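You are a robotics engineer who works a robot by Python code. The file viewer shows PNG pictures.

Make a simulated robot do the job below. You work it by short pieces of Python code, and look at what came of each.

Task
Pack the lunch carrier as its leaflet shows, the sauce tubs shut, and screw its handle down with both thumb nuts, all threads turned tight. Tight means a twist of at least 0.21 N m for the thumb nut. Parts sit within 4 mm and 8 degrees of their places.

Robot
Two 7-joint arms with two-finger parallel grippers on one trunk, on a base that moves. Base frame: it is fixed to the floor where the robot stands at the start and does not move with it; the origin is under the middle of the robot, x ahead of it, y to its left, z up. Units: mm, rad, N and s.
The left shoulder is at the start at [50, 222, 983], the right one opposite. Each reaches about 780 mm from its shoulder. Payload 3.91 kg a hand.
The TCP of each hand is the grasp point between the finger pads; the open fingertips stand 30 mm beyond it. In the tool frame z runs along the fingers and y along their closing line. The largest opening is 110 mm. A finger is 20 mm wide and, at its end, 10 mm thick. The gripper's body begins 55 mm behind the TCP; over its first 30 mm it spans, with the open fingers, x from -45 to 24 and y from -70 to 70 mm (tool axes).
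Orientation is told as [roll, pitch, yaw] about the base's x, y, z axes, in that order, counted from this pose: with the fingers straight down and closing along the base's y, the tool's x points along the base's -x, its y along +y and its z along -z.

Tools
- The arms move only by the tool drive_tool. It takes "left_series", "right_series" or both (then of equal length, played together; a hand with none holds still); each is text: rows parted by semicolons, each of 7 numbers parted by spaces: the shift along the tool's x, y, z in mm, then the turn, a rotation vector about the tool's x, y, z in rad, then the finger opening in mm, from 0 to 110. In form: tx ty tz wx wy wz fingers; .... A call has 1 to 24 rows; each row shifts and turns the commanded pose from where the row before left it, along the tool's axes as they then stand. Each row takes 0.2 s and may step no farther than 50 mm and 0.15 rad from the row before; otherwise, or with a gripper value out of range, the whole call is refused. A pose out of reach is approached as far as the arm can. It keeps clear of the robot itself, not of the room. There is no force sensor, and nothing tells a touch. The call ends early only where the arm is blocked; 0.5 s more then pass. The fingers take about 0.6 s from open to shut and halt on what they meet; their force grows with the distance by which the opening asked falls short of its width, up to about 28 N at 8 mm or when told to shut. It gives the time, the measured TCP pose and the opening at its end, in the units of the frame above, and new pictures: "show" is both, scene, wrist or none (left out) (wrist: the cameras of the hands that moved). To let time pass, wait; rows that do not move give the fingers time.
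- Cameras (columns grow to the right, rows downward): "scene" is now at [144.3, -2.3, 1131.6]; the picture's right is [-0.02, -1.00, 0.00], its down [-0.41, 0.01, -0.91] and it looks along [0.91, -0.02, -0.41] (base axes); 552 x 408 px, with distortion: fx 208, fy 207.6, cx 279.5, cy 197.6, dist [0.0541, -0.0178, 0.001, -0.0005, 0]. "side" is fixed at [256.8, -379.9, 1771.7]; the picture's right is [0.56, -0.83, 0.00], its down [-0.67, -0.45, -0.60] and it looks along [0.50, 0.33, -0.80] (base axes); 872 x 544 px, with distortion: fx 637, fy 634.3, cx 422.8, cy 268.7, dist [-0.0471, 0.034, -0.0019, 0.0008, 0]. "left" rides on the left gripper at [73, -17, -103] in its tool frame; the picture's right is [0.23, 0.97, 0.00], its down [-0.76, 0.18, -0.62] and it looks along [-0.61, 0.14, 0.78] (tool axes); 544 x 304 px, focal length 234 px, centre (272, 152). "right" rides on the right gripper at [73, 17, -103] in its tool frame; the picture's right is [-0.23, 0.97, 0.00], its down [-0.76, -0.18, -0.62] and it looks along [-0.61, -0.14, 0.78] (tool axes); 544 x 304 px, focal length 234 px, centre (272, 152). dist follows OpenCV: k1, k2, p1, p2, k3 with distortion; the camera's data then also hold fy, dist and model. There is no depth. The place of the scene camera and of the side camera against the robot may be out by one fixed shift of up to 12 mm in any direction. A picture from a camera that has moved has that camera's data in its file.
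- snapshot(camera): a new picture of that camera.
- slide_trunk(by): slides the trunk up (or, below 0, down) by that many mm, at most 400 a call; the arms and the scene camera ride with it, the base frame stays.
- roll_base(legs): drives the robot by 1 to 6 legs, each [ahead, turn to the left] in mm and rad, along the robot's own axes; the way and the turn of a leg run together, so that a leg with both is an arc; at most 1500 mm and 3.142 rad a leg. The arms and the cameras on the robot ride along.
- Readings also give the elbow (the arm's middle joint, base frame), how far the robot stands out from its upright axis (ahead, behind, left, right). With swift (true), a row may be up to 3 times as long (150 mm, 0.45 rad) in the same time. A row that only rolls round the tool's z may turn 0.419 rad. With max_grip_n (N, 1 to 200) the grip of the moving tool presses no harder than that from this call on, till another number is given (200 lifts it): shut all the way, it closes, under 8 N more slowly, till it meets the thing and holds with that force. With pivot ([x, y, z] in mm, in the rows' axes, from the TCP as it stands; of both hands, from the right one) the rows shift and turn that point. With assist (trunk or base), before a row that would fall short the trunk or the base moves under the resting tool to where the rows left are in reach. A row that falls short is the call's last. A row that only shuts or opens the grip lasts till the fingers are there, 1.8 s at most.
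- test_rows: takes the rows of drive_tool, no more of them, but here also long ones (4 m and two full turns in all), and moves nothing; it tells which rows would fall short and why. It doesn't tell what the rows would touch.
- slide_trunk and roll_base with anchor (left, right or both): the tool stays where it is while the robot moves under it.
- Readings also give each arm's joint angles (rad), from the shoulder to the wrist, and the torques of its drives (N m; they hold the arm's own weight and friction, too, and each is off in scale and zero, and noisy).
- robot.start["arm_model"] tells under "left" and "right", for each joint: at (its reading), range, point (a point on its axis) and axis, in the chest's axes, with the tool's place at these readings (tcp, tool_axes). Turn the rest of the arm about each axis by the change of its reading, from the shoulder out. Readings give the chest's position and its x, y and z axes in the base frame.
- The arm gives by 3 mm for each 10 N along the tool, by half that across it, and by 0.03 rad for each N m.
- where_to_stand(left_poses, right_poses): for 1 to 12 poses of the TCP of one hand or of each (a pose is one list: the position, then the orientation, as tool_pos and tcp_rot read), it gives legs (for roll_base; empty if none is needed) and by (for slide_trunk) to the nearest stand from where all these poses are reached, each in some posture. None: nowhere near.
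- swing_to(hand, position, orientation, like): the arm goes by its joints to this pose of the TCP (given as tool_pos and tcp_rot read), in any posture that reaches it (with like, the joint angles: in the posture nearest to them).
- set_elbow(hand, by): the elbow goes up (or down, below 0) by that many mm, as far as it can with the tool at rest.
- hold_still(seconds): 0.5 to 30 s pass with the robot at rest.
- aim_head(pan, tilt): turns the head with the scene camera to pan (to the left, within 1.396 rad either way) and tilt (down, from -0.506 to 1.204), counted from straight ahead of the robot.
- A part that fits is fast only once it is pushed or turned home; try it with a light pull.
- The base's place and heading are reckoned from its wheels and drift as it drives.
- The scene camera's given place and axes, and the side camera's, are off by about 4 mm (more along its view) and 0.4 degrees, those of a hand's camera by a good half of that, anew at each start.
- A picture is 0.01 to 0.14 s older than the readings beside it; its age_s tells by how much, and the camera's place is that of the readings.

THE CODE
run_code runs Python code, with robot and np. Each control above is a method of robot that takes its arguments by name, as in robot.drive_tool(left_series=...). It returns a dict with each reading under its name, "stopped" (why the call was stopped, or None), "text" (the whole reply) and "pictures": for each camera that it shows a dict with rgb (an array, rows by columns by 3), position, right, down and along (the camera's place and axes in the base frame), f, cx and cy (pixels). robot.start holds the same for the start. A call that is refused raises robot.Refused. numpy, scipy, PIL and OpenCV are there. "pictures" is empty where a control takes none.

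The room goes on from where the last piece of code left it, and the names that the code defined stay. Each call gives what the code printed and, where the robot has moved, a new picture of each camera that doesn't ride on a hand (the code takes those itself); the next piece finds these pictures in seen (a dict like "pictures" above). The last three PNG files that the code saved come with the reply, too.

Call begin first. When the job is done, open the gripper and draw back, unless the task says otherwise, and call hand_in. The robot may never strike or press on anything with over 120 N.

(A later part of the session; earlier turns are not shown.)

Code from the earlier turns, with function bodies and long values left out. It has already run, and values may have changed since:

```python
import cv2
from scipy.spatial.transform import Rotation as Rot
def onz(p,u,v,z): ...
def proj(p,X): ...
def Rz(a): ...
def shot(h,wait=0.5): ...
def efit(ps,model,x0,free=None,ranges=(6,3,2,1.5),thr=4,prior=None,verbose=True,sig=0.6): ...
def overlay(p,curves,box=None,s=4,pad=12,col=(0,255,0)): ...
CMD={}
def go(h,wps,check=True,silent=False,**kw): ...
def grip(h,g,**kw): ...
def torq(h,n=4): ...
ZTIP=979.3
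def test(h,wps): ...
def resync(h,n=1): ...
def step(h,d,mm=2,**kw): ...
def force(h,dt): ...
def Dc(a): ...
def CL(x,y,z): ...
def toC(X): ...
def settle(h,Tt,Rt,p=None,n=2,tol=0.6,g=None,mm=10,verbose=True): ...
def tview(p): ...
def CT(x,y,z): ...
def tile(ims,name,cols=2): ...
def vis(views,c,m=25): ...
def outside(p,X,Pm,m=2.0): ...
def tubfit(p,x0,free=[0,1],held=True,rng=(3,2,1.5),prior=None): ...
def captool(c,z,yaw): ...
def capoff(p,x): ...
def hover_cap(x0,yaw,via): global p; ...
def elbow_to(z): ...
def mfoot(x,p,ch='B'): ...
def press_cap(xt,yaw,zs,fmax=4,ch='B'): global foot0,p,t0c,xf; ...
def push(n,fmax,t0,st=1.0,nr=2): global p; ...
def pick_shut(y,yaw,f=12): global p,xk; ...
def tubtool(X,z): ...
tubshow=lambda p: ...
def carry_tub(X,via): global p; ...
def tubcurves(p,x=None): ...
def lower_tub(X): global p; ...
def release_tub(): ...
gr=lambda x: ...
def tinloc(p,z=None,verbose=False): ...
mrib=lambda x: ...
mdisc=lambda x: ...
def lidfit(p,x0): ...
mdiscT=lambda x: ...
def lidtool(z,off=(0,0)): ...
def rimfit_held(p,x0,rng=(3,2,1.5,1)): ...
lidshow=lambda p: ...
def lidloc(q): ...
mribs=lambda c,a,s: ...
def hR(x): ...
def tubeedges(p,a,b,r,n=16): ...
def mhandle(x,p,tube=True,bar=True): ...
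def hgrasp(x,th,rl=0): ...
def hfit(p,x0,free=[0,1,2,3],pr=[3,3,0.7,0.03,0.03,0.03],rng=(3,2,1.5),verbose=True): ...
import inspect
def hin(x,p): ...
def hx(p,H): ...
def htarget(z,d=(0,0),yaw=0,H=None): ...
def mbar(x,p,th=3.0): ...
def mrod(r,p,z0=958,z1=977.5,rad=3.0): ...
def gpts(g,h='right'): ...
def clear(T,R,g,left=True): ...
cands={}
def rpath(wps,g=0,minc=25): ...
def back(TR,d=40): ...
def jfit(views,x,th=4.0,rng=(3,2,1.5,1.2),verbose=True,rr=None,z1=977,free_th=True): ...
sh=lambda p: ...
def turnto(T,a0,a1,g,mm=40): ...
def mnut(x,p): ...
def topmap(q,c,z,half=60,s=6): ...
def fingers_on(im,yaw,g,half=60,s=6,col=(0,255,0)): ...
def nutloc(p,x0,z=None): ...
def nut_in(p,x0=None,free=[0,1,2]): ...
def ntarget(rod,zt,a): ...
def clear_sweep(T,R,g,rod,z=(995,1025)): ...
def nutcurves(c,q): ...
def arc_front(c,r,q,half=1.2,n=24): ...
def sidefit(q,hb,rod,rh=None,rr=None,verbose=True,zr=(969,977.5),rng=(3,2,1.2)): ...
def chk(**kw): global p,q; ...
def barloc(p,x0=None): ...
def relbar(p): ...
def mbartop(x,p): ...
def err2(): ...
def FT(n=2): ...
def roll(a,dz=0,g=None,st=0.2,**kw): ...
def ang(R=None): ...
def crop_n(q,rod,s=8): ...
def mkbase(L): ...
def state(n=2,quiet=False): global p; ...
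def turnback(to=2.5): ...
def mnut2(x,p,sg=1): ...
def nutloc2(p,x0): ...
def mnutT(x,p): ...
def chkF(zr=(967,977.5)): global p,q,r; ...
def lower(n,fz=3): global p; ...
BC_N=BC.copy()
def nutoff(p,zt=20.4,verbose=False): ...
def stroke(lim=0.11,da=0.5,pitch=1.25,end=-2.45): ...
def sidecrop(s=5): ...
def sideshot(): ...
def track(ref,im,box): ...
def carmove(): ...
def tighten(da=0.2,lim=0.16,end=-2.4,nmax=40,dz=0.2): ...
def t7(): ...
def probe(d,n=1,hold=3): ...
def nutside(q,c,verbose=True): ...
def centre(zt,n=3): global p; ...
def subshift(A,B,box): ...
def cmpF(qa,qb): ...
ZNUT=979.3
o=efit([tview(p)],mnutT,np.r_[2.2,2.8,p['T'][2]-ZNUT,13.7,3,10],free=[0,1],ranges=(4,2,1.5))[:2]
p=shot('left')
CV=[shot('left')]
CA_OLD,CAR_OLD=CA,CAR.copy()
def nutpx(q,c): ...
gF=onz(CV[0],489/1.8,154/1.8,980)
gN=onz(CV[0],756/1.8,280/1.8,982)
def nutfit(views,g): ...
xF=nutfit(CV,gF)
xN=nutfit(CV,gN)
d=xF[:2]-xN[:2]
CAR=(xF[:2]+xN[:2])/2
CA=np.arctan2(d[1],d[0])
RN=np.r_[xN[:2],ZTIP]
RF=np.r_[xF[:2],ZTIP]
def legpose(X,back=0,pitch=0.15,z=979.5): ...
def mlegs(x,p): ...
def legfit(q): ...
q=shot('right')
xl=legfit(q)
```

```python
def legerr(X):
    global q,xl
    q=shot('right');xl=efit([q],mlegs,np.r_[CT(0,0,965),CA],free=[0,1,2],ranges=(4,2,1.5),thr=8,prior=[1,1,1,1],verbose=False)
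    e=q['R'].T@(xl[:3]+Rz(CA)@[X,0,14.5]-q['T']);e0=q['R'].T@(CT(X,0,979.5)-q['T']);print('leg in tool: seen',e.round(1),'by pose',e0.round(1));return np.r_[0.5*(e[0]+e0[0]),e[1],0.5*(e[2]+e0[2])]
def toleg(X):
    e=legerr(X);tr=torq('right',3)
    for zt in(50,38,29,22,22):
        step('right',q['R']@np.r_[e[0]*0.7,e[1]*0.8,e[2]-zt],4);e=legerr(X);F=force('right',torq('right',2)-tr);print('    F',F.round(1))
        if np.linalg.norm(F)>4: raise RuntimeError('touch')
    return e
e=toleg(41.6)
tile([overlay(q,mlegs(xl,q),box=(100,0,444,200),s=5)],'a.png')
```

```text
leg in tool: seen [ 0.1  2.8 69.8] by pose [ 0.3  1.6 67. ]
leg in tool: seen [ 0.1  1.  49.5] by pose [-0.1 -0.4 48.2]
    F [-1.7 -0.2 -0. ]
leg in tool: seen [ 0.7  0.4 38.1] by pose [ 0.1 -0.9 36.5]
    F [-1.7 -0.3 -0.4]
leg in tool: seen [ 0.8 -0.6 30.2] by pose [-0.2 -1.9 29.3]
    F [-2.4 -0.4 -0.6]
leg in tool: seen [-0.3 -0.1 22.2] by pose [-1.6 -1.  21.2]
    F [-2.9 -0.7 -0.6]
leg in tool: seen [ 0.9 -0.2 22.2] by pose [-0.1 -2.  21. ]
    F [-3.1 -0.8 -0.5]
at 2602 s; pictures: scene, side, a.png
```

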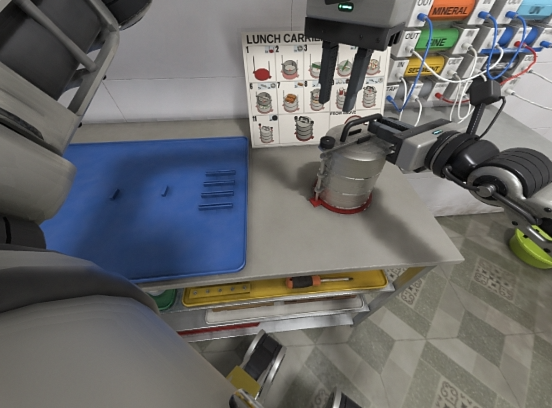

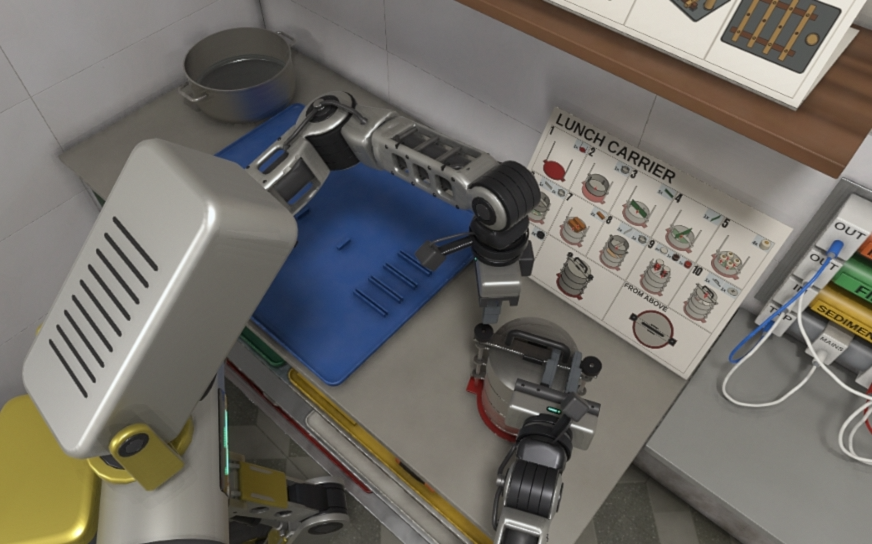

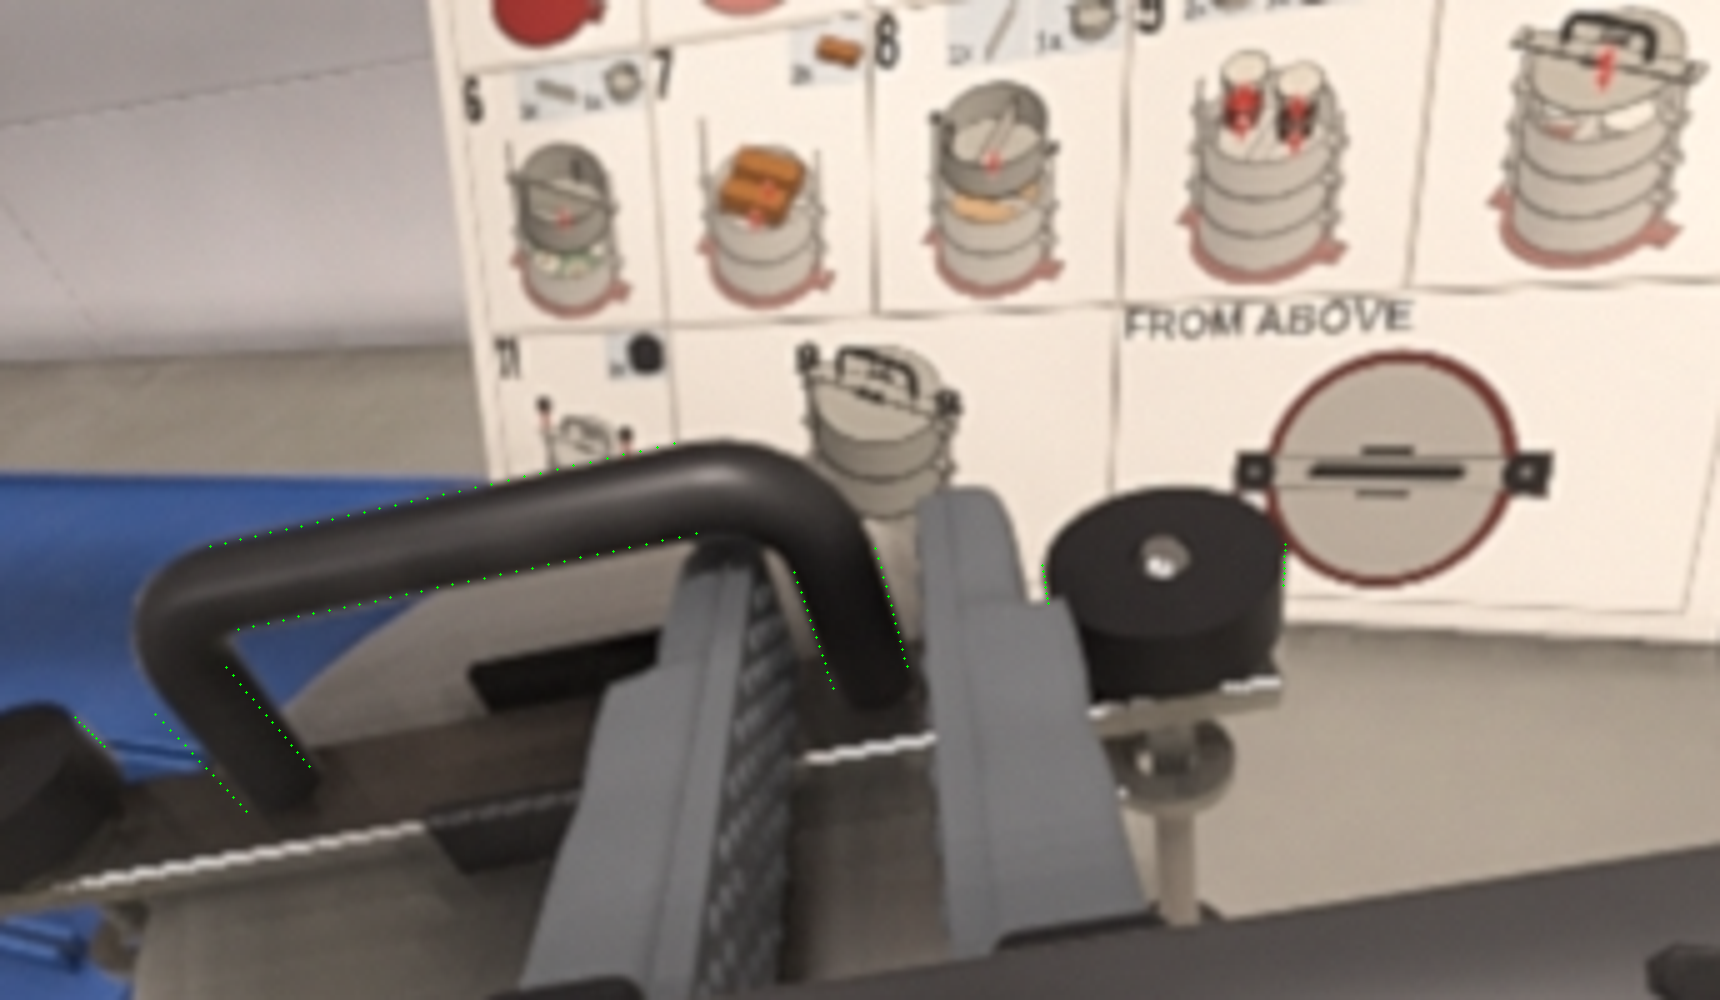

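```python
RCUR=RN;ZNUT=981.9
roll(1.9-ang(),0,st=0.3)
p=settle('left',np.r_[RN[:2],1040],Dc(np.arctan2(*(-CMD['left'][1][:2,0])[::-1])-CA),n=2)
def nutw(p,c): return efit([p],mnut2,np.r_[c[:2],ZNUT,13.7,3,10],free=[0,1],ranges=(3,2,1.5),verbose=False)
y=nutw(p,RN);print((y[:3]-p['T']).round(1))
def downto(y,zs):
    global p
    for zt in zs:
        e=np.r_[y[:2],zt]-p['T'];step('left',e*[0.7,0.7,1],4);p=shot('left');y=nutw(p,y);print('nut-tool',(Rz(-CA)@(y[:3]-p['T'])).round(1))
        if np.linalg.norm((y[:3]-p['T'])[:2])>2.2: raise RuntimeError('off')
    return y
y=downto(y,(1022,1014,1007,1001.5))
t0=torq('left',6);BC=np.array([t0,BC_N[1],BC_N[2]]);a=ang();BC[0]-=np.cos(a)*BC[1]+np.sin(a)*BC[2]
tr0=torq('right',3);SREF=sideshot()
grip('right',0,max_grip_n=18);print('right F',force('right',torq('right',3)-tr0).round(1),carmove())
centre(1001.5,2)
qN0=shot('right',0)
tile([overlay(p,[],box=(170,20,370,180),s=5),overlay(qN0,[],box=(40,60,400,220),s=3)],'a.png')
```

```text
settled, lacks [-0.04 -0.5  -0.22] [-3.9 -1.4  2.5]
[  0.    0.1 -58.3]
nut-tool [  0.1  -0.3 -40.6]
nut-tool [ -0.   -0.3 -31.7]
nut-tool [  0.   -0.1 -25.4]
nut-tool [  0.1   0.7 -19.4]
gap 11.7 
right F [ 0.3  2.6 -0.4] (array([ 0.07, -0.01]), array([-1.37, -0.7 ]))
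  lacks [0.4 0.6 0.1]
  lacks [ 0.2  0.  -0.5]
tile scaled 0.9615384615384616
at 2621 s; pictures: scene, side, a.png
```

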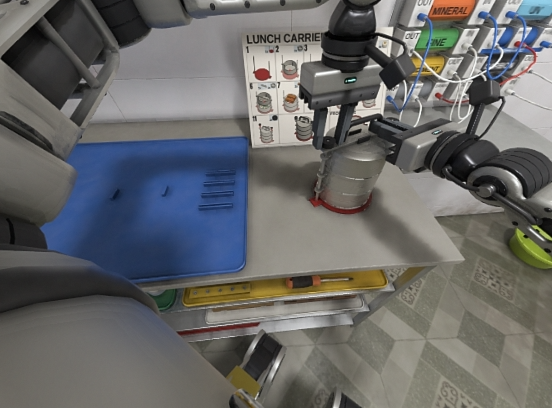

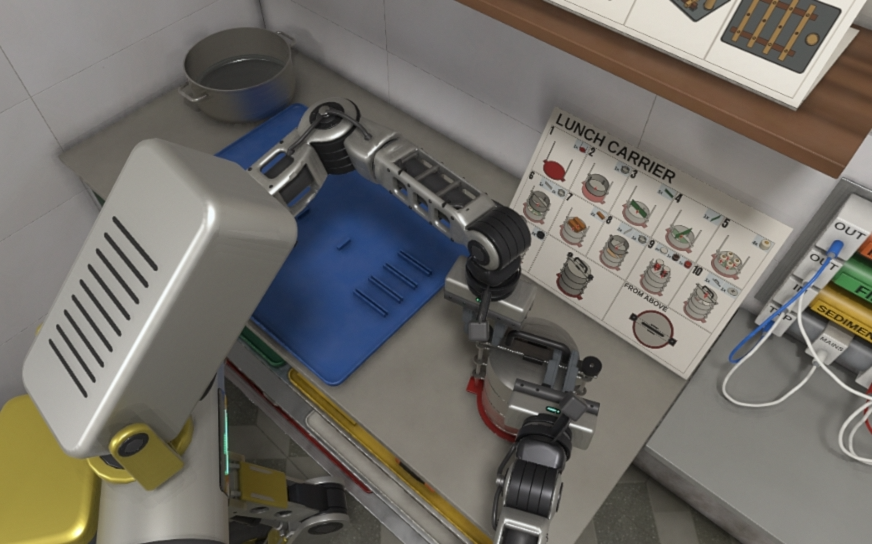

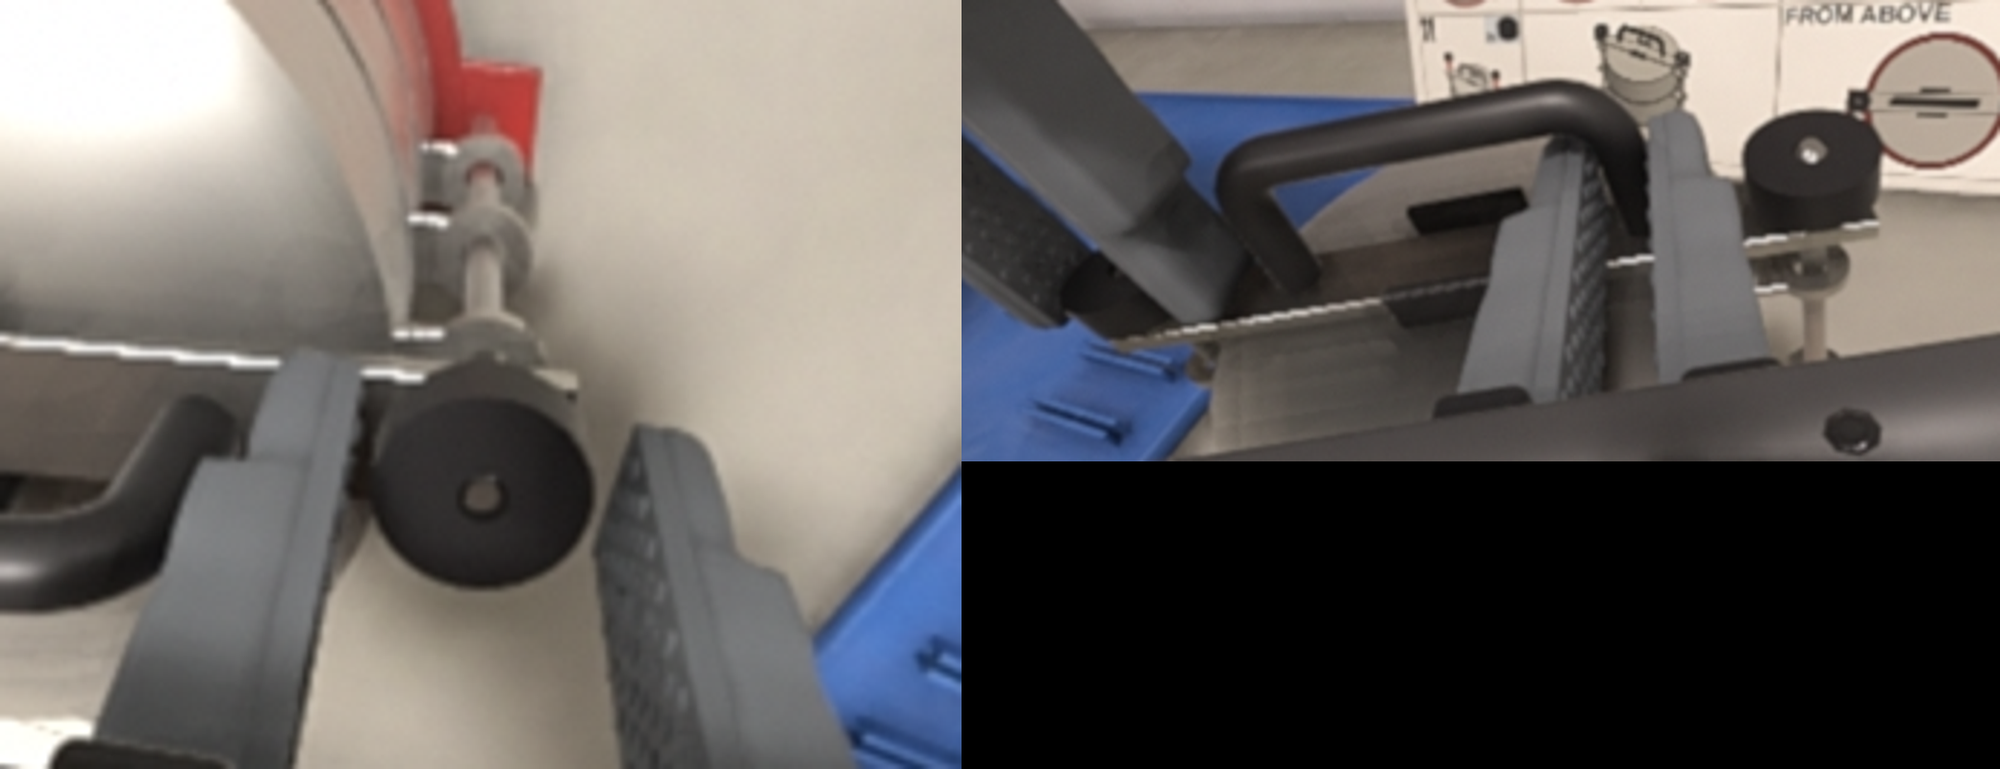

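```python
BOXN=(463,374,484,398);BOXF=(580,354,604,380)
roll(2.45-ang(),0);F,dt=state(4);SREF=sideshot()
grip('left',0,max_grip_n=200)
res=tighten(da=0.25,lim=0.13,dz=0.13);print(res)
if res=='end':
    o=turnback(2.45);centre(1001,2);grip('left',0);res=tighten(da=0.25,lim=0.13,dz=0.13);print(res)
tile([overlay(shot('right',0),[],box=(40,60,400,220),s=3),sidecrop(3)],'a.png')
```

```text
q7 2.44 F [-0.2 -0.3  0.1] t7 -0.018 lag -0.002 cmd z 1002.0 tcp [  -0.     0.8 1001.8] gap 33.2
gap 26.5 
q7 2.20 F [ 0.9 -0.7 -0.1] t7 -0.010 lag 0.003 cmd z 1002.0 tcp [   0.4   -0.3 1001.7] gap 26.5
     carrier px [-0.2  0.1] [-0.1 -0.1]
q7 1.95 F [ 0.9 -0.1 -0.4] t7 0.023 lag 0.002 cmd z 1001.9 tcp [   0.1   -0.4 1001.3] gap 26.5
     carrier px [-0.2  0.1] [-0.  -0.1]
q7 1.71 F [ 1.2 -0.2 -0.5] t7 -0.010 lag 0.001 cmd z 1001.9 tcp [   0.3    0.4 1001.6] gap 26.5
     carrier px [-0.1  0.1] [ 0. -0.]
q7 1.46 F [-2.4  1.4  0.2] t7 -0.030 lag 0.004 cmd z 1001.9 tcp [  -0.1   -0.2 1001.9] gap 26.5
     carrier px [-0.1  0.1] [ 0.1 -0. ]
q7 1.21 F [ 0.3  0.4 -0.4] t7 0.007 lag -0.000 cmd z 1001.8 tcp [   0.2   -0.  1001.7] gap 26.5
     carrier px [-0.2  0.1] [ 0. -0.]
q7 0.97 F [ 1.6  0.8 -5.9] t7 -0.023 lag 0.006 cmd z 1001.8 tcp [   0.6    0.3 1002.3] gap 26.5
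     carrier px [-0.2  0.2] [0.2 0. ]
q7 0.72 F [ 0.8  0.4 -5.8] t7 0.017 lag 0.005 cmd z 1001.8 tcp [   0.3   -0.5 1001.9] gap 26.5
     carrier px [-0.2  0.2] [0.2 0. ]
q7 0.47 F [ 0.9  0.5 -5.7] t7 -0.017 lag 0.003 cmd z 1001.7 tcp [   1.2    0.4 1001.9] gap 26.5
     carrier px [-0.3  0.1] [0.2 0. ]
q7 0.22 F [ 0.4  0.7 -6. ] t7 -0.003 lag 0.006 cmd z 1001.7 tcp [  -0.2    0.6 1001.9] gap 26.5
     carrier px [-0.4  0.2] [0.3 0. ]
q7 -0.03 F [ 0.7  0.2 -5.5] t7 -0.003 lag 0.003 cmd z 1001.7 tcp [  -0.1    0.4 1001.8] gap 26.5
     carrier px [-0.4  0.2] [0.2 0. ]
q7 -0.28 F [ 0.8  0.1 -5.6] t7 0.007 lag 0.006 cmd z 1001.6 tcp [   0.    -0.2 1001.2] gap 26.5
     carrier px [-0.4  0.2] [0.3 0.1]
q7 -0.52 F [ 1.8  1.  -5.7] t7 -0.027 lag 0.006 cmd z 1001.6 tcp [   0.4   -0.2 1001. ] gap 26.4
     carrier px [-0.6  0.7] [0.2 0. ]
q7 -0.77 F [-0.2  0.1 -3.5] t7 0.010 lag 0.002 cmd z 1001.6 tcp [  -0.2   -0.6 1001.5] gap 26.4
     carrier px [-0.6  0.5] [ 0.1 -0. ]
q7 -1.02 F [-0.5 -0.2 -3.3] t7 0.023 lag 0.007 cmd z 1001.5 tcp [   0.2   -0.1 1001.1] gap 26.4
     carrier px [-0.4  0.2] [0.1 0. ]
q7 -1.27 F [ 2.   0.5 -6. ] t7 -0.040 lag 0.006 cmd z 1001.5 tcp [   0.6   -0.7 1001.4] gap 26.4
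     carrier px [-0.7  0.5] [ 0.1 -0. ]
q7 -1.52 F [-0.4  0.4 -3.4] t7 -0.007 lag 0.006 cmd z 1001.5 tcp [   0.7   -0.5 1002. ] gap 26.4
     carrier px [-0.5  0.4] [0.1 0. ]
q7 -1.77 F [ 1.3 -0.2 -5.9] t7 0.023 lag 0.006 cmd z 1001.4 tcp [   1.5   -0.3 1001.4] gap 26.4
     carrier px [-0.6  0.3] [0.3 0. ]
q7 -2.02 F [ 1.   0.  -5.3] t7 0.007 lag 0.006 cmd z 1001.4 tcp [   0.7   -0.6 1001.9] gap 26.4
     carrier px [-0.6  0.4] [ 0.3 -0. ]
q7 -2.27 F [ 1.5  0.1 -5.7] t7 -0.020 lag 0.007 cmd z 1001.4 tcp [   0.6   -0.9 1001.8] gap 26.4
     carrier px [-0.6  0.3] [0.2 0.1]
end
gap 33.4 
back at 2.44, nut in tool [ 0.5 -0.4]
  lacks [ 0.8 -0.8 -0.6]
  lacks [ 0.  -0.3 -0.5]
gap 26.1 
q7 2.19 F [-2.8  0.7  0.5] t7 -0.053 lag 0.008 cmd z 1000.9 tcp [  -0.3   -0.5 1001.5] gap 26.1
     carrier px [-0.4 -0. ] [-0.1 -0.1]
q7 1.94 F [-3.2  1.1  0.3] t7 -0.040 lag 0.006 cmd z 1000.9 tcp [   0.3   -1.1 1002.3] gap 26.1
     carrier px [-0.4  0.2] [-0.1 -0. ]
q7 1.69 F [-3.2  0.7 -0. ] t7 -0.047 lag 0.006 cmd z 1000.8 tcp [   0.2    0.2 1002.6] gap 26.1
     carrier px [-0.3 -0. ] [0. 0.]
q7 1.45 F [-2.9  1.2 -0. ] t7 -0.040 lag 0.009 cmd z 1000.8 tcp [  -0.6   -0.3 1002.5] gap 26.1
     carrier px [-0.4  0.2] [-0. -0.]
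q7 1.20 F [-3.9  1.  -0.5] t7 -0.037 lag 0.007 cmd z 1000.8 tcp [   0.    -0.9 1001.1] gap 26.1
     carrier px [-0.3  0.1] [0. 0.]
q7 0.95 F [-3.4  1.2 -0.6] t7 -0.040 lag 0.007 cmd z 1000.7 tcp [  -0.5   -1.  1001.3] gap 26.1
     carrier px [-0.3  0.3] [-0. -0.]
q7 0.70 F [-3.7  0.9 -0.2] t7 -0.050 lag 0.004 cmd z 1000.7 tcp [  -0.6   -0.4 1001.9] gap 26.1
     carrier px [-0.2  0.3] [0.1 0. ]
q7 0.46 F [-3.2  1.2  0.2] t7 -0.073 lag 0.006 cmd z 1000.7 tcp [  -0.3   -0.4 1001.8] gap 26.2
     carrier px [-0.2  0.3] [ 0.1 -0. ]
q7 0.20 F [-3.2  1.  -0.1] t7 -0.047 lag 0.004 cmd z 1000.6 tcp [   0.1   -0.1 1001.6] gap 26.2
     carrier px [-0.2  0.3] [0.2 0. ]
q7 -0.04 F [-3.7  1.2  0.3] t7 -0.027 lag 0.009 cmd z 1000.6 tcp [  -0.    -0.3 1001.3] gap 26.2
     carrier px [-0.2  0.4] [0.2 0.1]
q7 -0.28 F [-3.4  1.  -0.1] t7 -0.033 lag 0.012 cmd z 1000.6 tcp [  -0.2   -0.7 1001.9] gap 26.2
     carrier px [-0.3  0.5] [0.3 0.1]
q7 -0.54 F [-3.8  0.9  0.2] t7 -0.057 lag 0.008 cmd z 1000.5 tcp [  -0.    -0.5 1001.4] gap 26.1
     carrier px [-0.2  0.6] [0.3 0.1]
q7 -0.78 F [-3.2  1.1  0.2] t7 -0.050 lag 0.011 cmd z 1000.5 tcp [  -0.    -0.4 1001.5] gap 26.1
     carrier px [-0.3  0.9] [0.3 0. ]
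q7 -1.03 F [-0.4  0.1 -0.1] t7 -0.027 lag 0.007 cmd z 1000.5 tcp [   0.5   -0.7 1001.7] gap 26.1
     carrier px [-0.3  0.8] [0.2 0. ]
q7 -1.28 F [ 1.5  2.2 -2.8] t7 -0.047 lag 0.009 cmd z 1000.4 tcp [  -0.1   -1.3 1001.2] gap 26.1
     carrier px [-0.4  0.9] [ 0.2 -0. ]
q7 -1.53 F [ 0.8  0.3 -5.2] t7 -0.013 lag 0.012 cmd z 1000.4 tcp [   0.2   -0.6 1000.9] gap 26.1
     carrier px [-0.4  0.8] [0.4 0. ]
q7 -1.78 F [ 0.8  1.6 -3.6] t7 -0.050 lag 0.015 cmd z 1000.4 tcp [   0.8   -1.1 1000.8] gap 26.1
     carrier px [-0.5  1. ] [ 0.2 -0. ]
q7 -2.04 F [ 1.   0.9 -5.3] t7 -0.057 lag 0.010 cmd z 1000.3 tcp [   1.3   -0.3 1001.8] gap 26.1
     carrier px [-0.5  0.7] [0.3 0. ]
q7 -2.28 F [ 3.5  0.5 -6.3] t7 -0.040 lag 0.011 cmd z 1000.3 tcp [   0.5   -0.9 1000.8] gap 26.2
     carrier px [-0.6  0.7] [ 0.2 -0. ]
end
at 2728 s; pictures: scene, side, a.png
```

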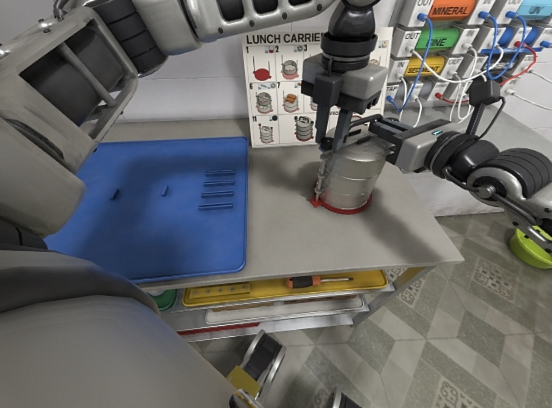

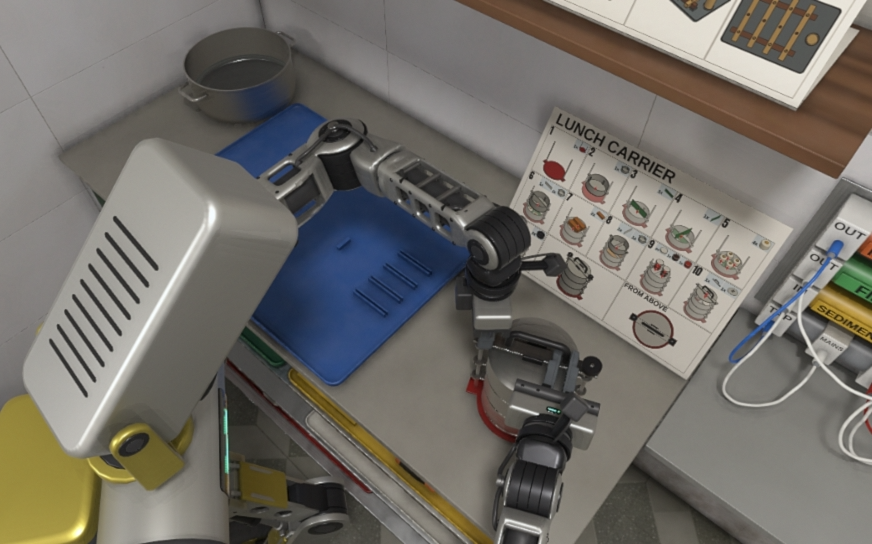

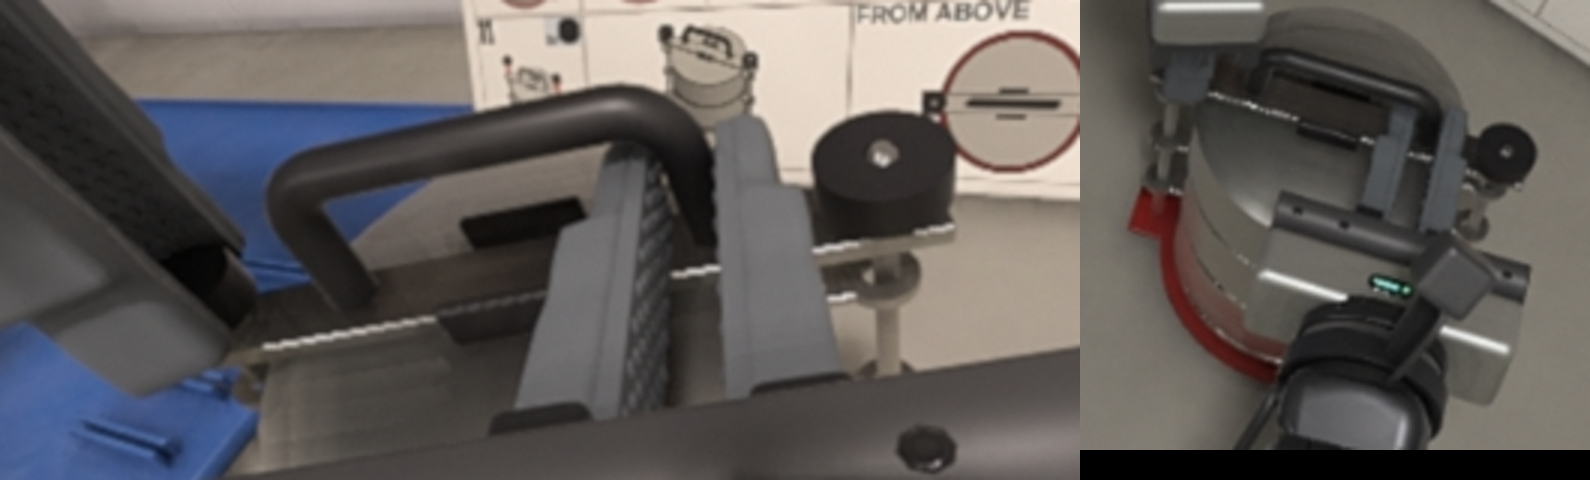

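```python
o=turnback(2.45);ZNUT=980.4;centre(999.8,3);F,dt=state(4);SREF=sideshot();grip('left',0)
def tighten(da=0.2,lim=0.16,end=-2.5,nmax=40,dz=0.13,mv=1.6):
    for i in range(nmax):
        if ang()<end+da: return 'end'
        roll(-da,da*dz,st=0.1);F,dt=state(3,quiet=True);a_,b_=carmove();w=Rot.from_matrix(p['R']@CMD['left'][1].T).as_rotvec()
        print('q7 %.2f t7 %.3f lag %.3f'%(ang(),dt[6],w[2]),'F',(Rz(-CA)@F).round(1),'z %.1f'%p['T'][2],'px',a_.round(1),b_.round(1))
        if abs(dt[6])>lim: return 'torque'
        if np.linalg.norm(F)>10: return 'force'
        if max(np.linalg.norm(a_),np.linalg.norm(b_))>mv: return 'moved'
    return 'n'
res=tighten(da=0.18,lim=0.15);print(res)
tile([overlay(shot('right',0),[],box=(40,60,400,220),s=3),sidecrop(3)],'a.png')
```

```text
gap 33.1 
back at 2.43, nut in tool [0.8 0.3]
  lacks [-0.2 -0.3 -1.6]
  lacks [-0.5  0.1 -1.4]
  lacks [ 0.7 -0.9  0.3]
q7 2.43 F [ 0.1 -0.2  0.1] t7 -0.013 lag 0.011 cmd z 998.1 tcp [   0.9   -1.1 1000.3] gap 33.1
gap 25.8 
q7 2.25 t7 -0.010 lag 0.010 F [ 0.3 -0.3 -0.2] z 999.2 px [-0.1  0. ] [ 0. -0.]
q7 2.08 t7 -0.043 lag 0.012 F [-1.   0.3 -0.3] z 1000.4 px [-0.1 -0.1] [0.1 0. ]
q7 1.90 t7 -0.060 lag 0.017 F [-3.3  1.2  0.3] z 999.5 px [-0.   0.1] [0.1 0. ]
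q7 1.72 t7 -0.063 lag 0.014 F [-3.3  1.4  0.3] z 999.9 px [0.  0.1] [0.2 0.1]
q7 1.54 t7 -0.067 lag 0.012 F [-2.6  0.9 -0. ] z 999.4 px [0. 0.] [0.2 0.1]
q7 1.36 t7 -0.067 lag 0.009 F [-2.7  1.3  0.4] z 999.6 px [0.  0.1] [0.2 0.1]
q7 1.19 t7 -0.023 lag 0.015 F [ 0.3  0.1 -0. ] z 999.6 px [0.  0.1] [0.2 0. ]
q7 1.01 t7 -0.053 lag 0.015 F [ 0.1  0.2 -0.4] z 1000.0 px [0.1 0.1] [0.2 0. ]
q7 0.83 t7 -0.060 lag 0.011 F [-2.4  1.6  0.6] z 999.7 px [0.1 0.1] [0.2 0.1]
q7 0.65 t7 -0.040 lag 0.013 F [-0.4  0.5 -0.4] z 999.6 px [0.1 0.1] [0.2 0.1]
q7 0.47 t7 -0.030 lag 0.011 F [-0.1  0.5  0.1] z 999.5 px [0.1 0.1] [0.2 0.1]
q7 0.30 t7 -0.067 lag 0.017 F [-3.1  2.3 -0.5] z 998.9 px [0.1 0.2] [0.3 0.1]
q7 0.12 t7 -0.383 lag 0.020 F [ 0.2  4.1 -0.2] z 999.3 px [ 0.5 -0.4] [0.4 0.3]
torque
at 2770 s; pictures: scene, side, a.png
```

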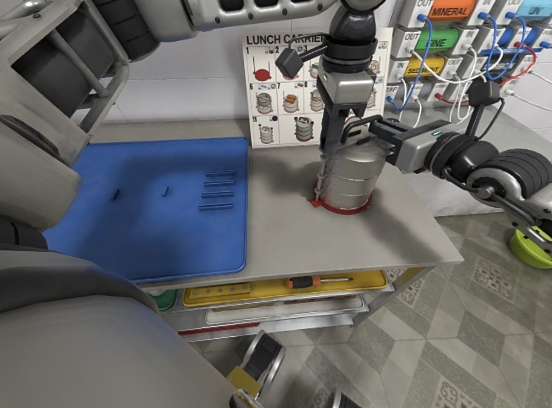

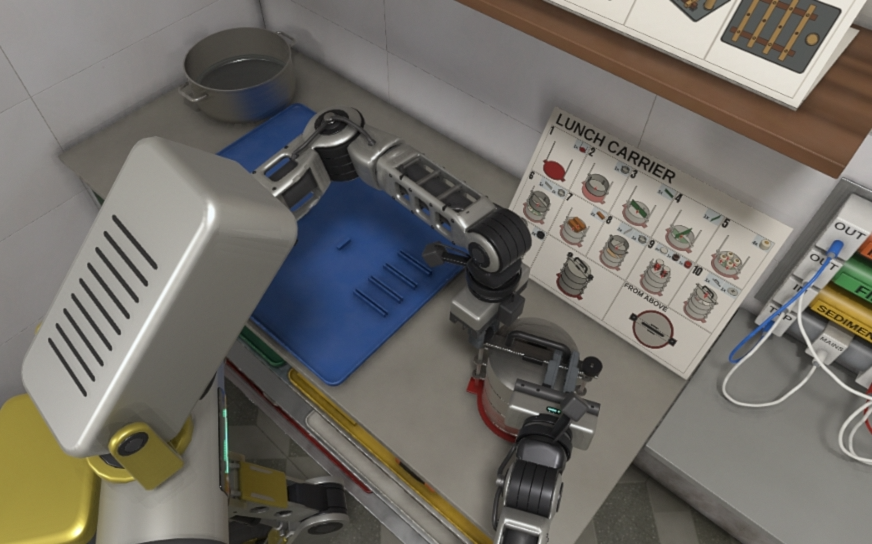

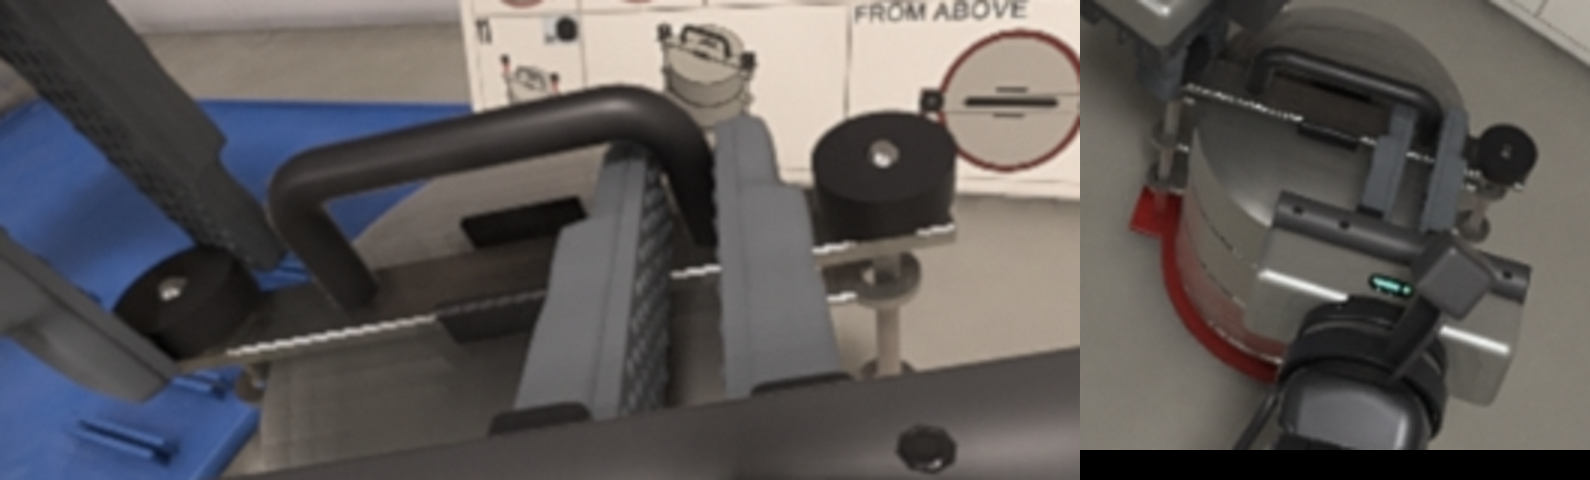

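```python
ta=np.array([torq('left',1)[6] for i in range(8)]);trA=torq('right',3)
grip('left',33)
tb=np.array([torq('left',1)[6] for i in range(8)]);trB=torq('right',3)
print('held',ta.round(2),'free',tb.round(2),'twist %.3f'%(tb.mean()-ta.mean()));print('right hand felt',(Rz(-CA)@force('right',trA-trB)).round(1))
p=shot('left');print(nutoff(p,zt=p['T'][2]-980.2),carmove())
```

```text
gap 32.5 
held [-0.33 -0.34 -0.32 -0.32 -0.3  -0.31 -0.3  -0.29] free [0.03 0.01 0.03 0.03 0.02 0.05 0.05 0.03] twist 0.345
right hand felt [ 0.1 -0.8  0.3]
[1.2  1.35] (array([ 0.41, -0.15]), array([0.37, 0.3 ]))
at 2783 s; pictures: scene, side
```

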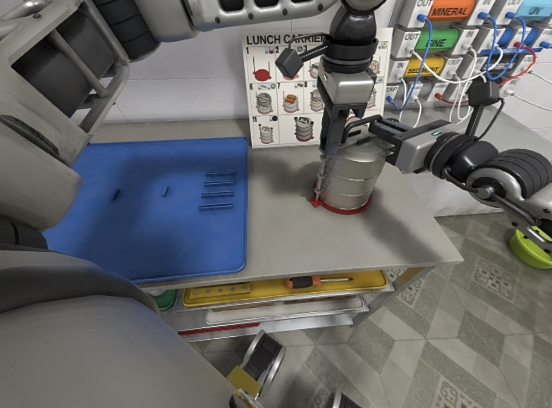

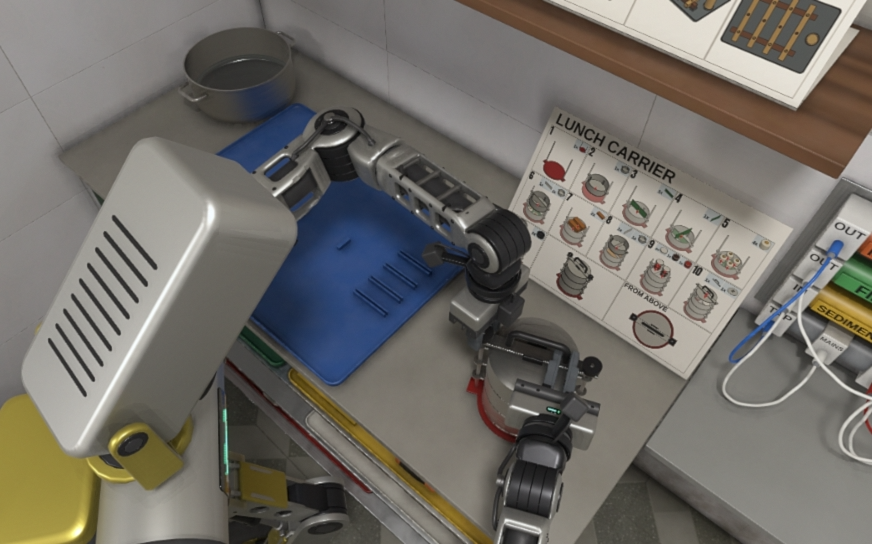

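```python
step('left',p['R']@np.r_[1.2,1.35,0]*0.5,1);step('left',[0,0,20],4);step('left',[0,0,55],12);resync('left')
grip('right',19)
step('right',-CMD['right'][1][:,2]*25,5);step('right',-CMD['right'][1][:,2]*25,10)
go('left',[(CT(0,5,1085),Dc(-0.9),50,20)]);CV=[shot('left')]
go('left',[(np.r_[RF[:2],1060],Dc(-0.9),33,20)]);CV.append(shot('left'))
xF=nutfit(CV,np.r_[RF[:2],980]);xN=nutfit(CV,np.r_[RN[:2],980])
d=xF[:2]-xN[:2];print(np.linalg.norm(d),np.arctan2(d[1],d[0])-CA,(xF[:2]+xN[:2])/2-CAR)
resync('right')
go('right',[(*legpose(-41.6,48),18,15)]);e=legerr(-41.6)
tile([overlay(q,mlegs(xl,q),box=(140,0,484,200),s=5)]+[overlay(c,mnut2(xF,c)+mnut2(xN,c),box=(100,0,444,200),s=2.5) for c in CV],'a.png',1)
```

```text
gap 19.1 
l xyz [ 724.  -261.1 1086. ] err [0.1 0.9 1. ] [-4.  1.  2.] gap 50.6 q [ 1.86  0.36 -1.49  1.18  1.76 -1.84 -0.6 ] elb [ 707.  116. 1195.] 
l xyz [ 739.3 -339.1 1059.7] err [ 0.6  0.2 -0.3] [-4.  1.  4.] gap 32.4 q [ 1.81  0.01 -1.52  0.57  1.66 -1.8  -0.87] elb [ 659.   21. 1181.] 
fit [739.538, -341.416, 979.696, 13.7, 3.0, 10.0] n 82 med|r| 0.11 inl 0.83
fit [699.419, -187.305, 980.0, 13.7, 3.0, 10.0] n 3 med|r| 0.00 inl 1.00
159.24765672741924 0.001653566340430901 [ 0.41 -1.06]
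r xyz [ 640.3 -239.   989.9] err [-1.3  1.3 -0.1] [4. 3. 6.] gap 18.0 q [ 0.75  0.45 -0.99  2.05 -2.58  0.6   0.37] elb [ 263. -365.  913.] 
leg in tool: seen [ 0.2  1.9 70.7] by pose [-0.6  0.8 70.5]
at 2796 s; pictures: scene, side, a.png
```

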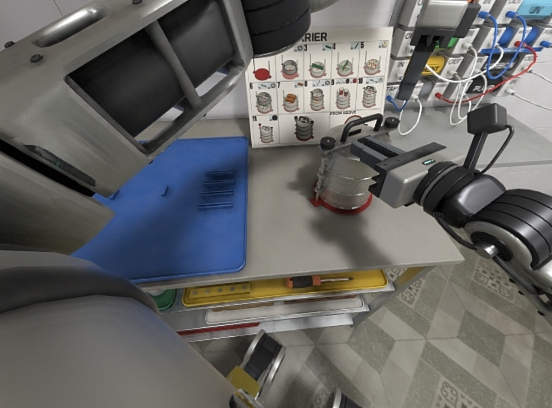

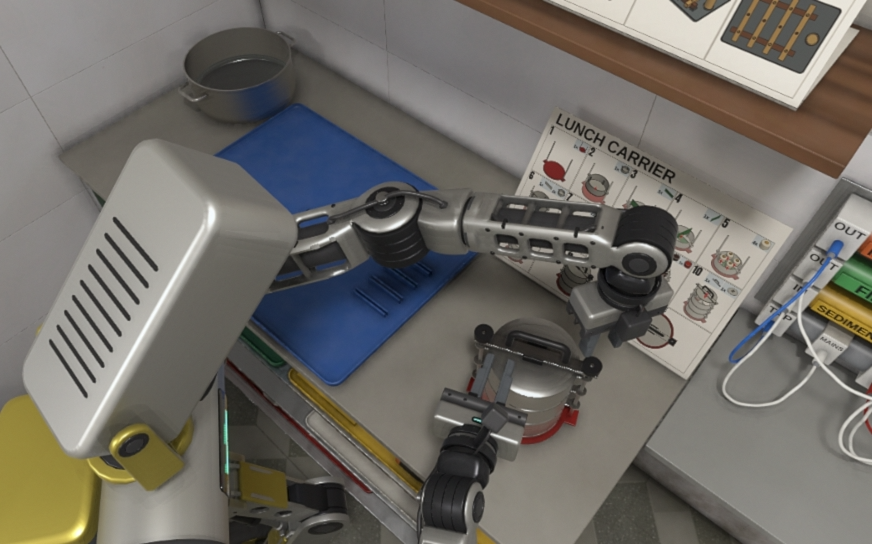

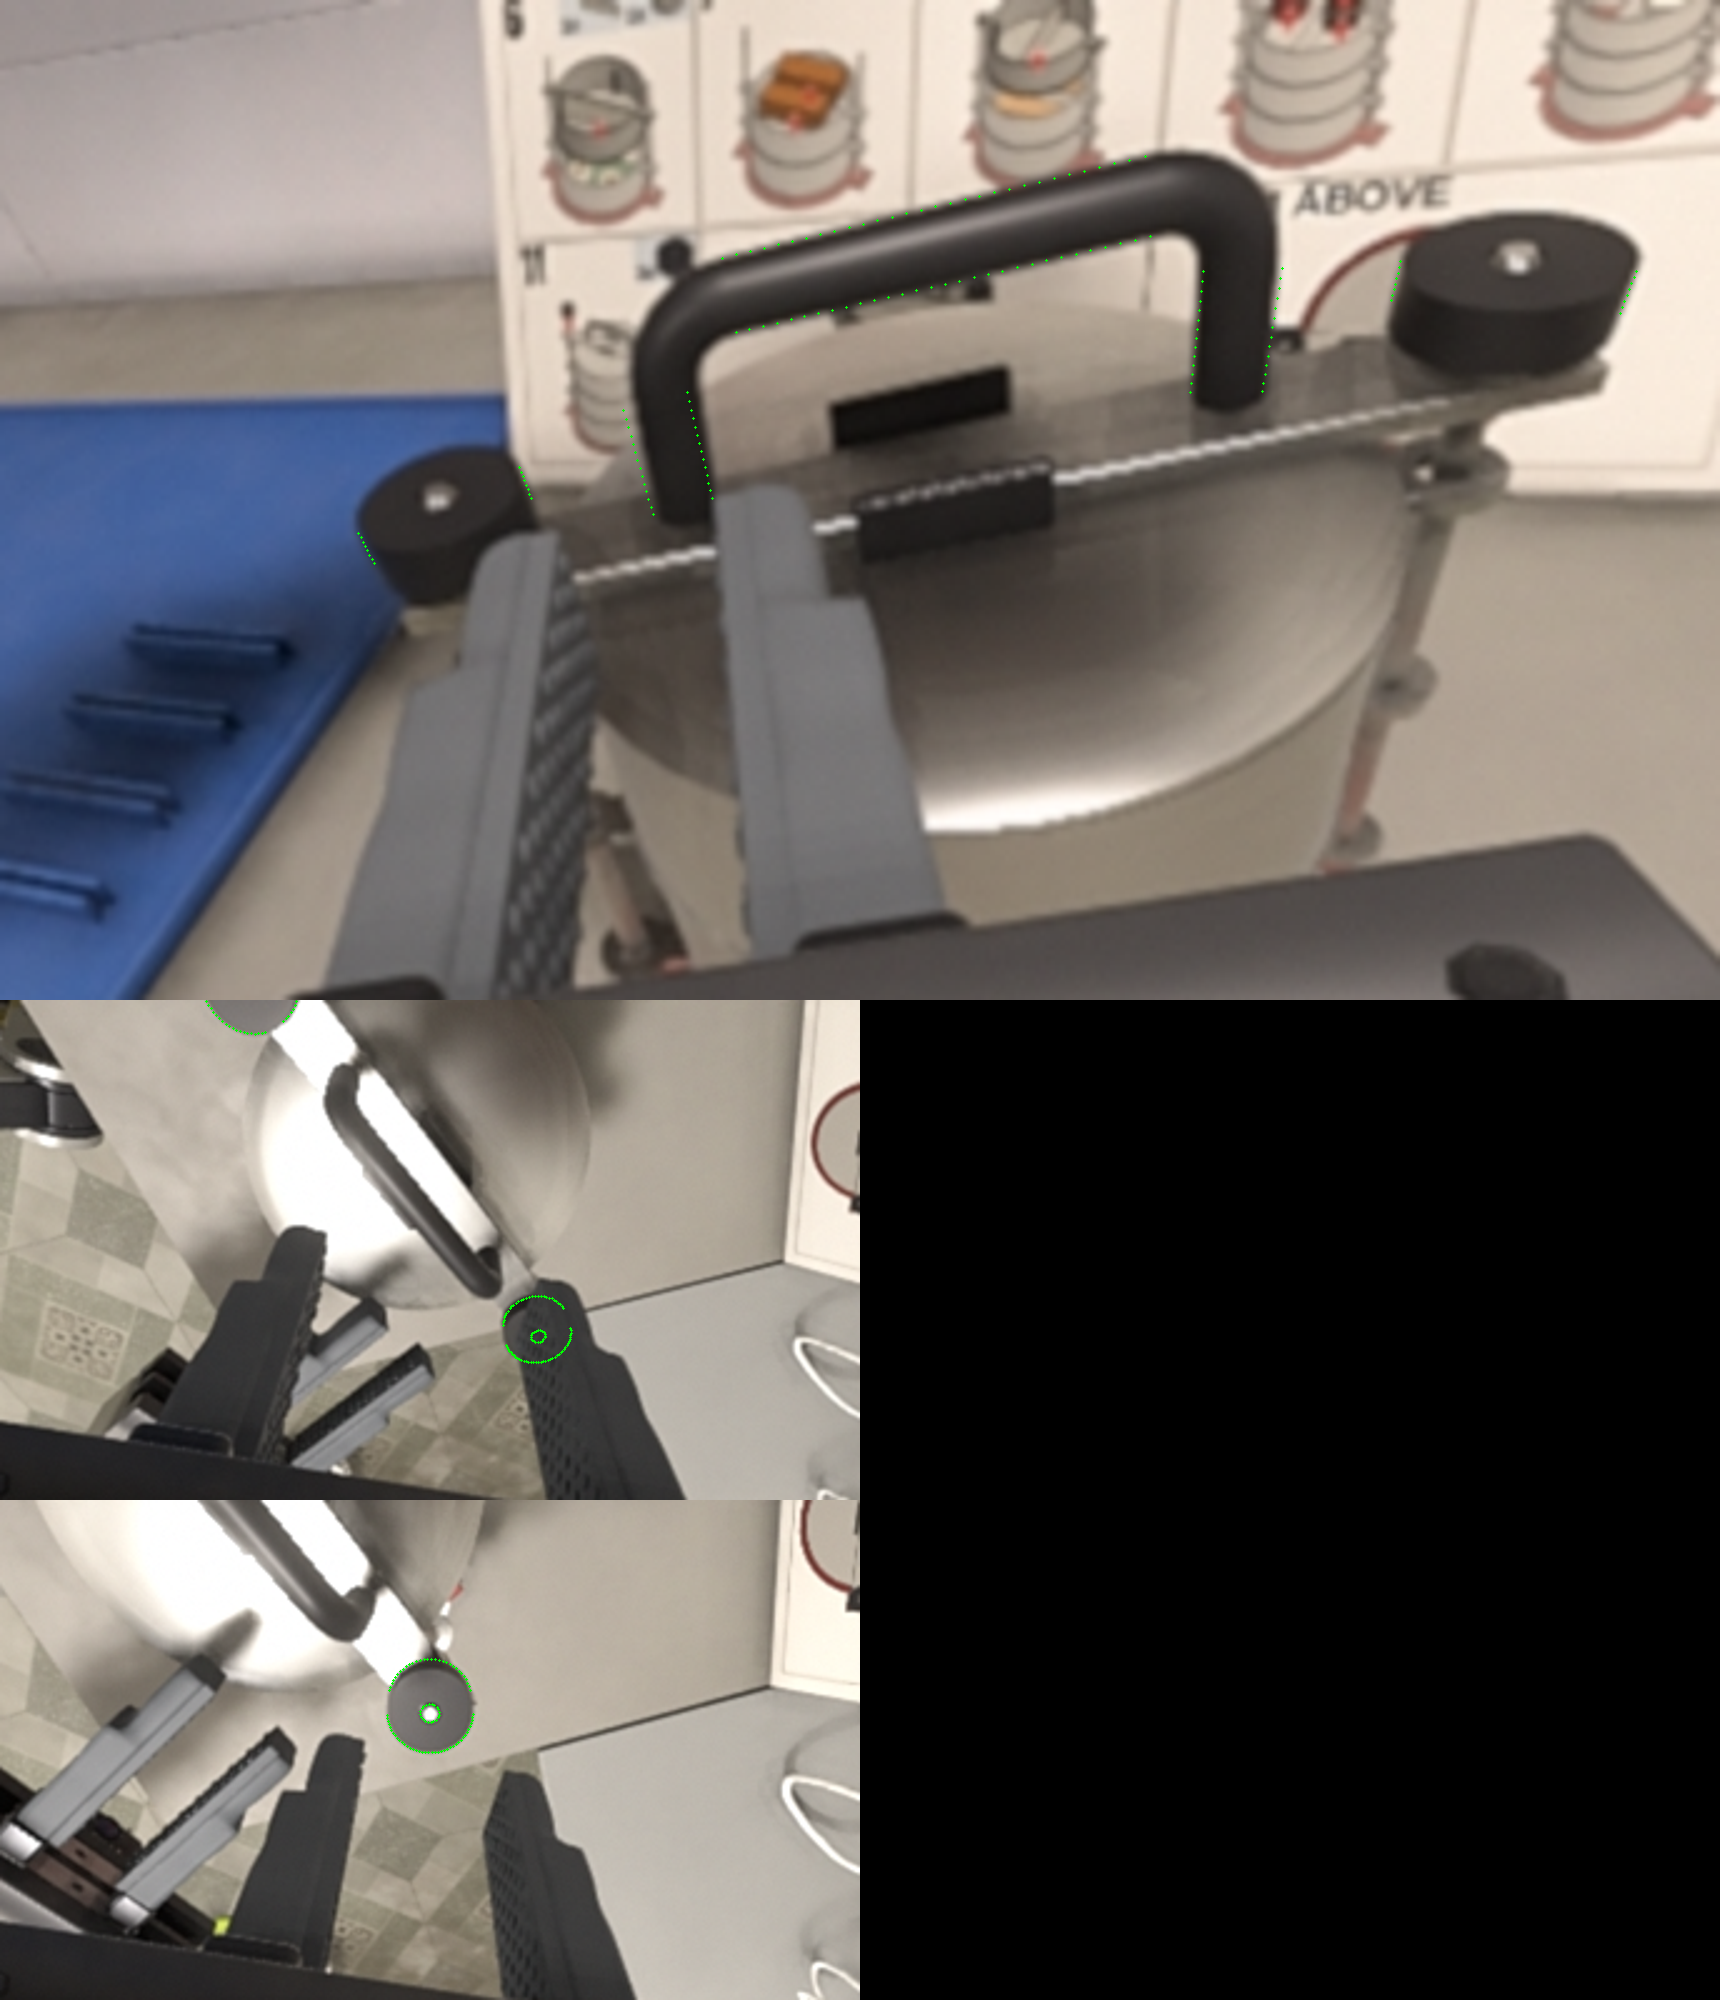

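```python
e=toleg(-40.7)
RF=np.r_[xF[:2],ZTIP];RCUR=RF;ZNUT=979.8
p=shot('left');y=nutw(p,RF)
y=downto(y,(1035,1020,1012,1005,999.5))
t0=torq('left',8);BC=np.array([t0,0*t0,0*t0])
tr0=torq('right',3);SREF=sideshot()
grip('right',0,max_grip_n=18);print('right F',force('right',torq('right',3)-tr0).round(1))
centre(999.5,2)
qN0=shot('right',0)
tile([overlay(p,[],box=(170,20,370,180),s=5),overlay(qN0,[],box=(144,20,504,220),s=2.7)],'a.png')
```

```text
leg in tool: seen [ 0.2  2.8 70.7] by pose [-0.6  1.6 70.5]
leg in tool: seen [ 0.1  1.7 51.5] by pose [-0.1 -0.6 49.7]
    F [-1.1 -0.6 -0.4]
leg in tool: seen [-0.2  0.5 39.1] by pose [ 0.1 -1.8 38.1]
    F [-1.8 -0.5 -0.7]
leg in tool: seen [ 0.6 -1.8 27. ] by pose [ 0.7 -2.  27.6]
    F [-3.4 -1.2 -0.7]
leg in tool: seen [ 0.8  0.8 23. ] by pose [ 0.2 -0.4 23.4]
    F [-2.6 -1.  -0.9]
leg in tool: seen [ 0.  -0.1 21.8] by pose [-0.3 -1.6 21.2]
    F [-3.7 -1.2 -1.1]
Traceback (most recent call last):
  File "code218", line 1, in <module>
    e=toleg(-40.7)
  File "code212", line 9, in toleg
    if np.linalg.norm(F)>4: raise RuntimeError('touch')
                            ^^^^^^^^^^^^^^^^^^^^^^^^^^^
RuntimeError: touch
at 2811 s; pictures: scene, side
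```

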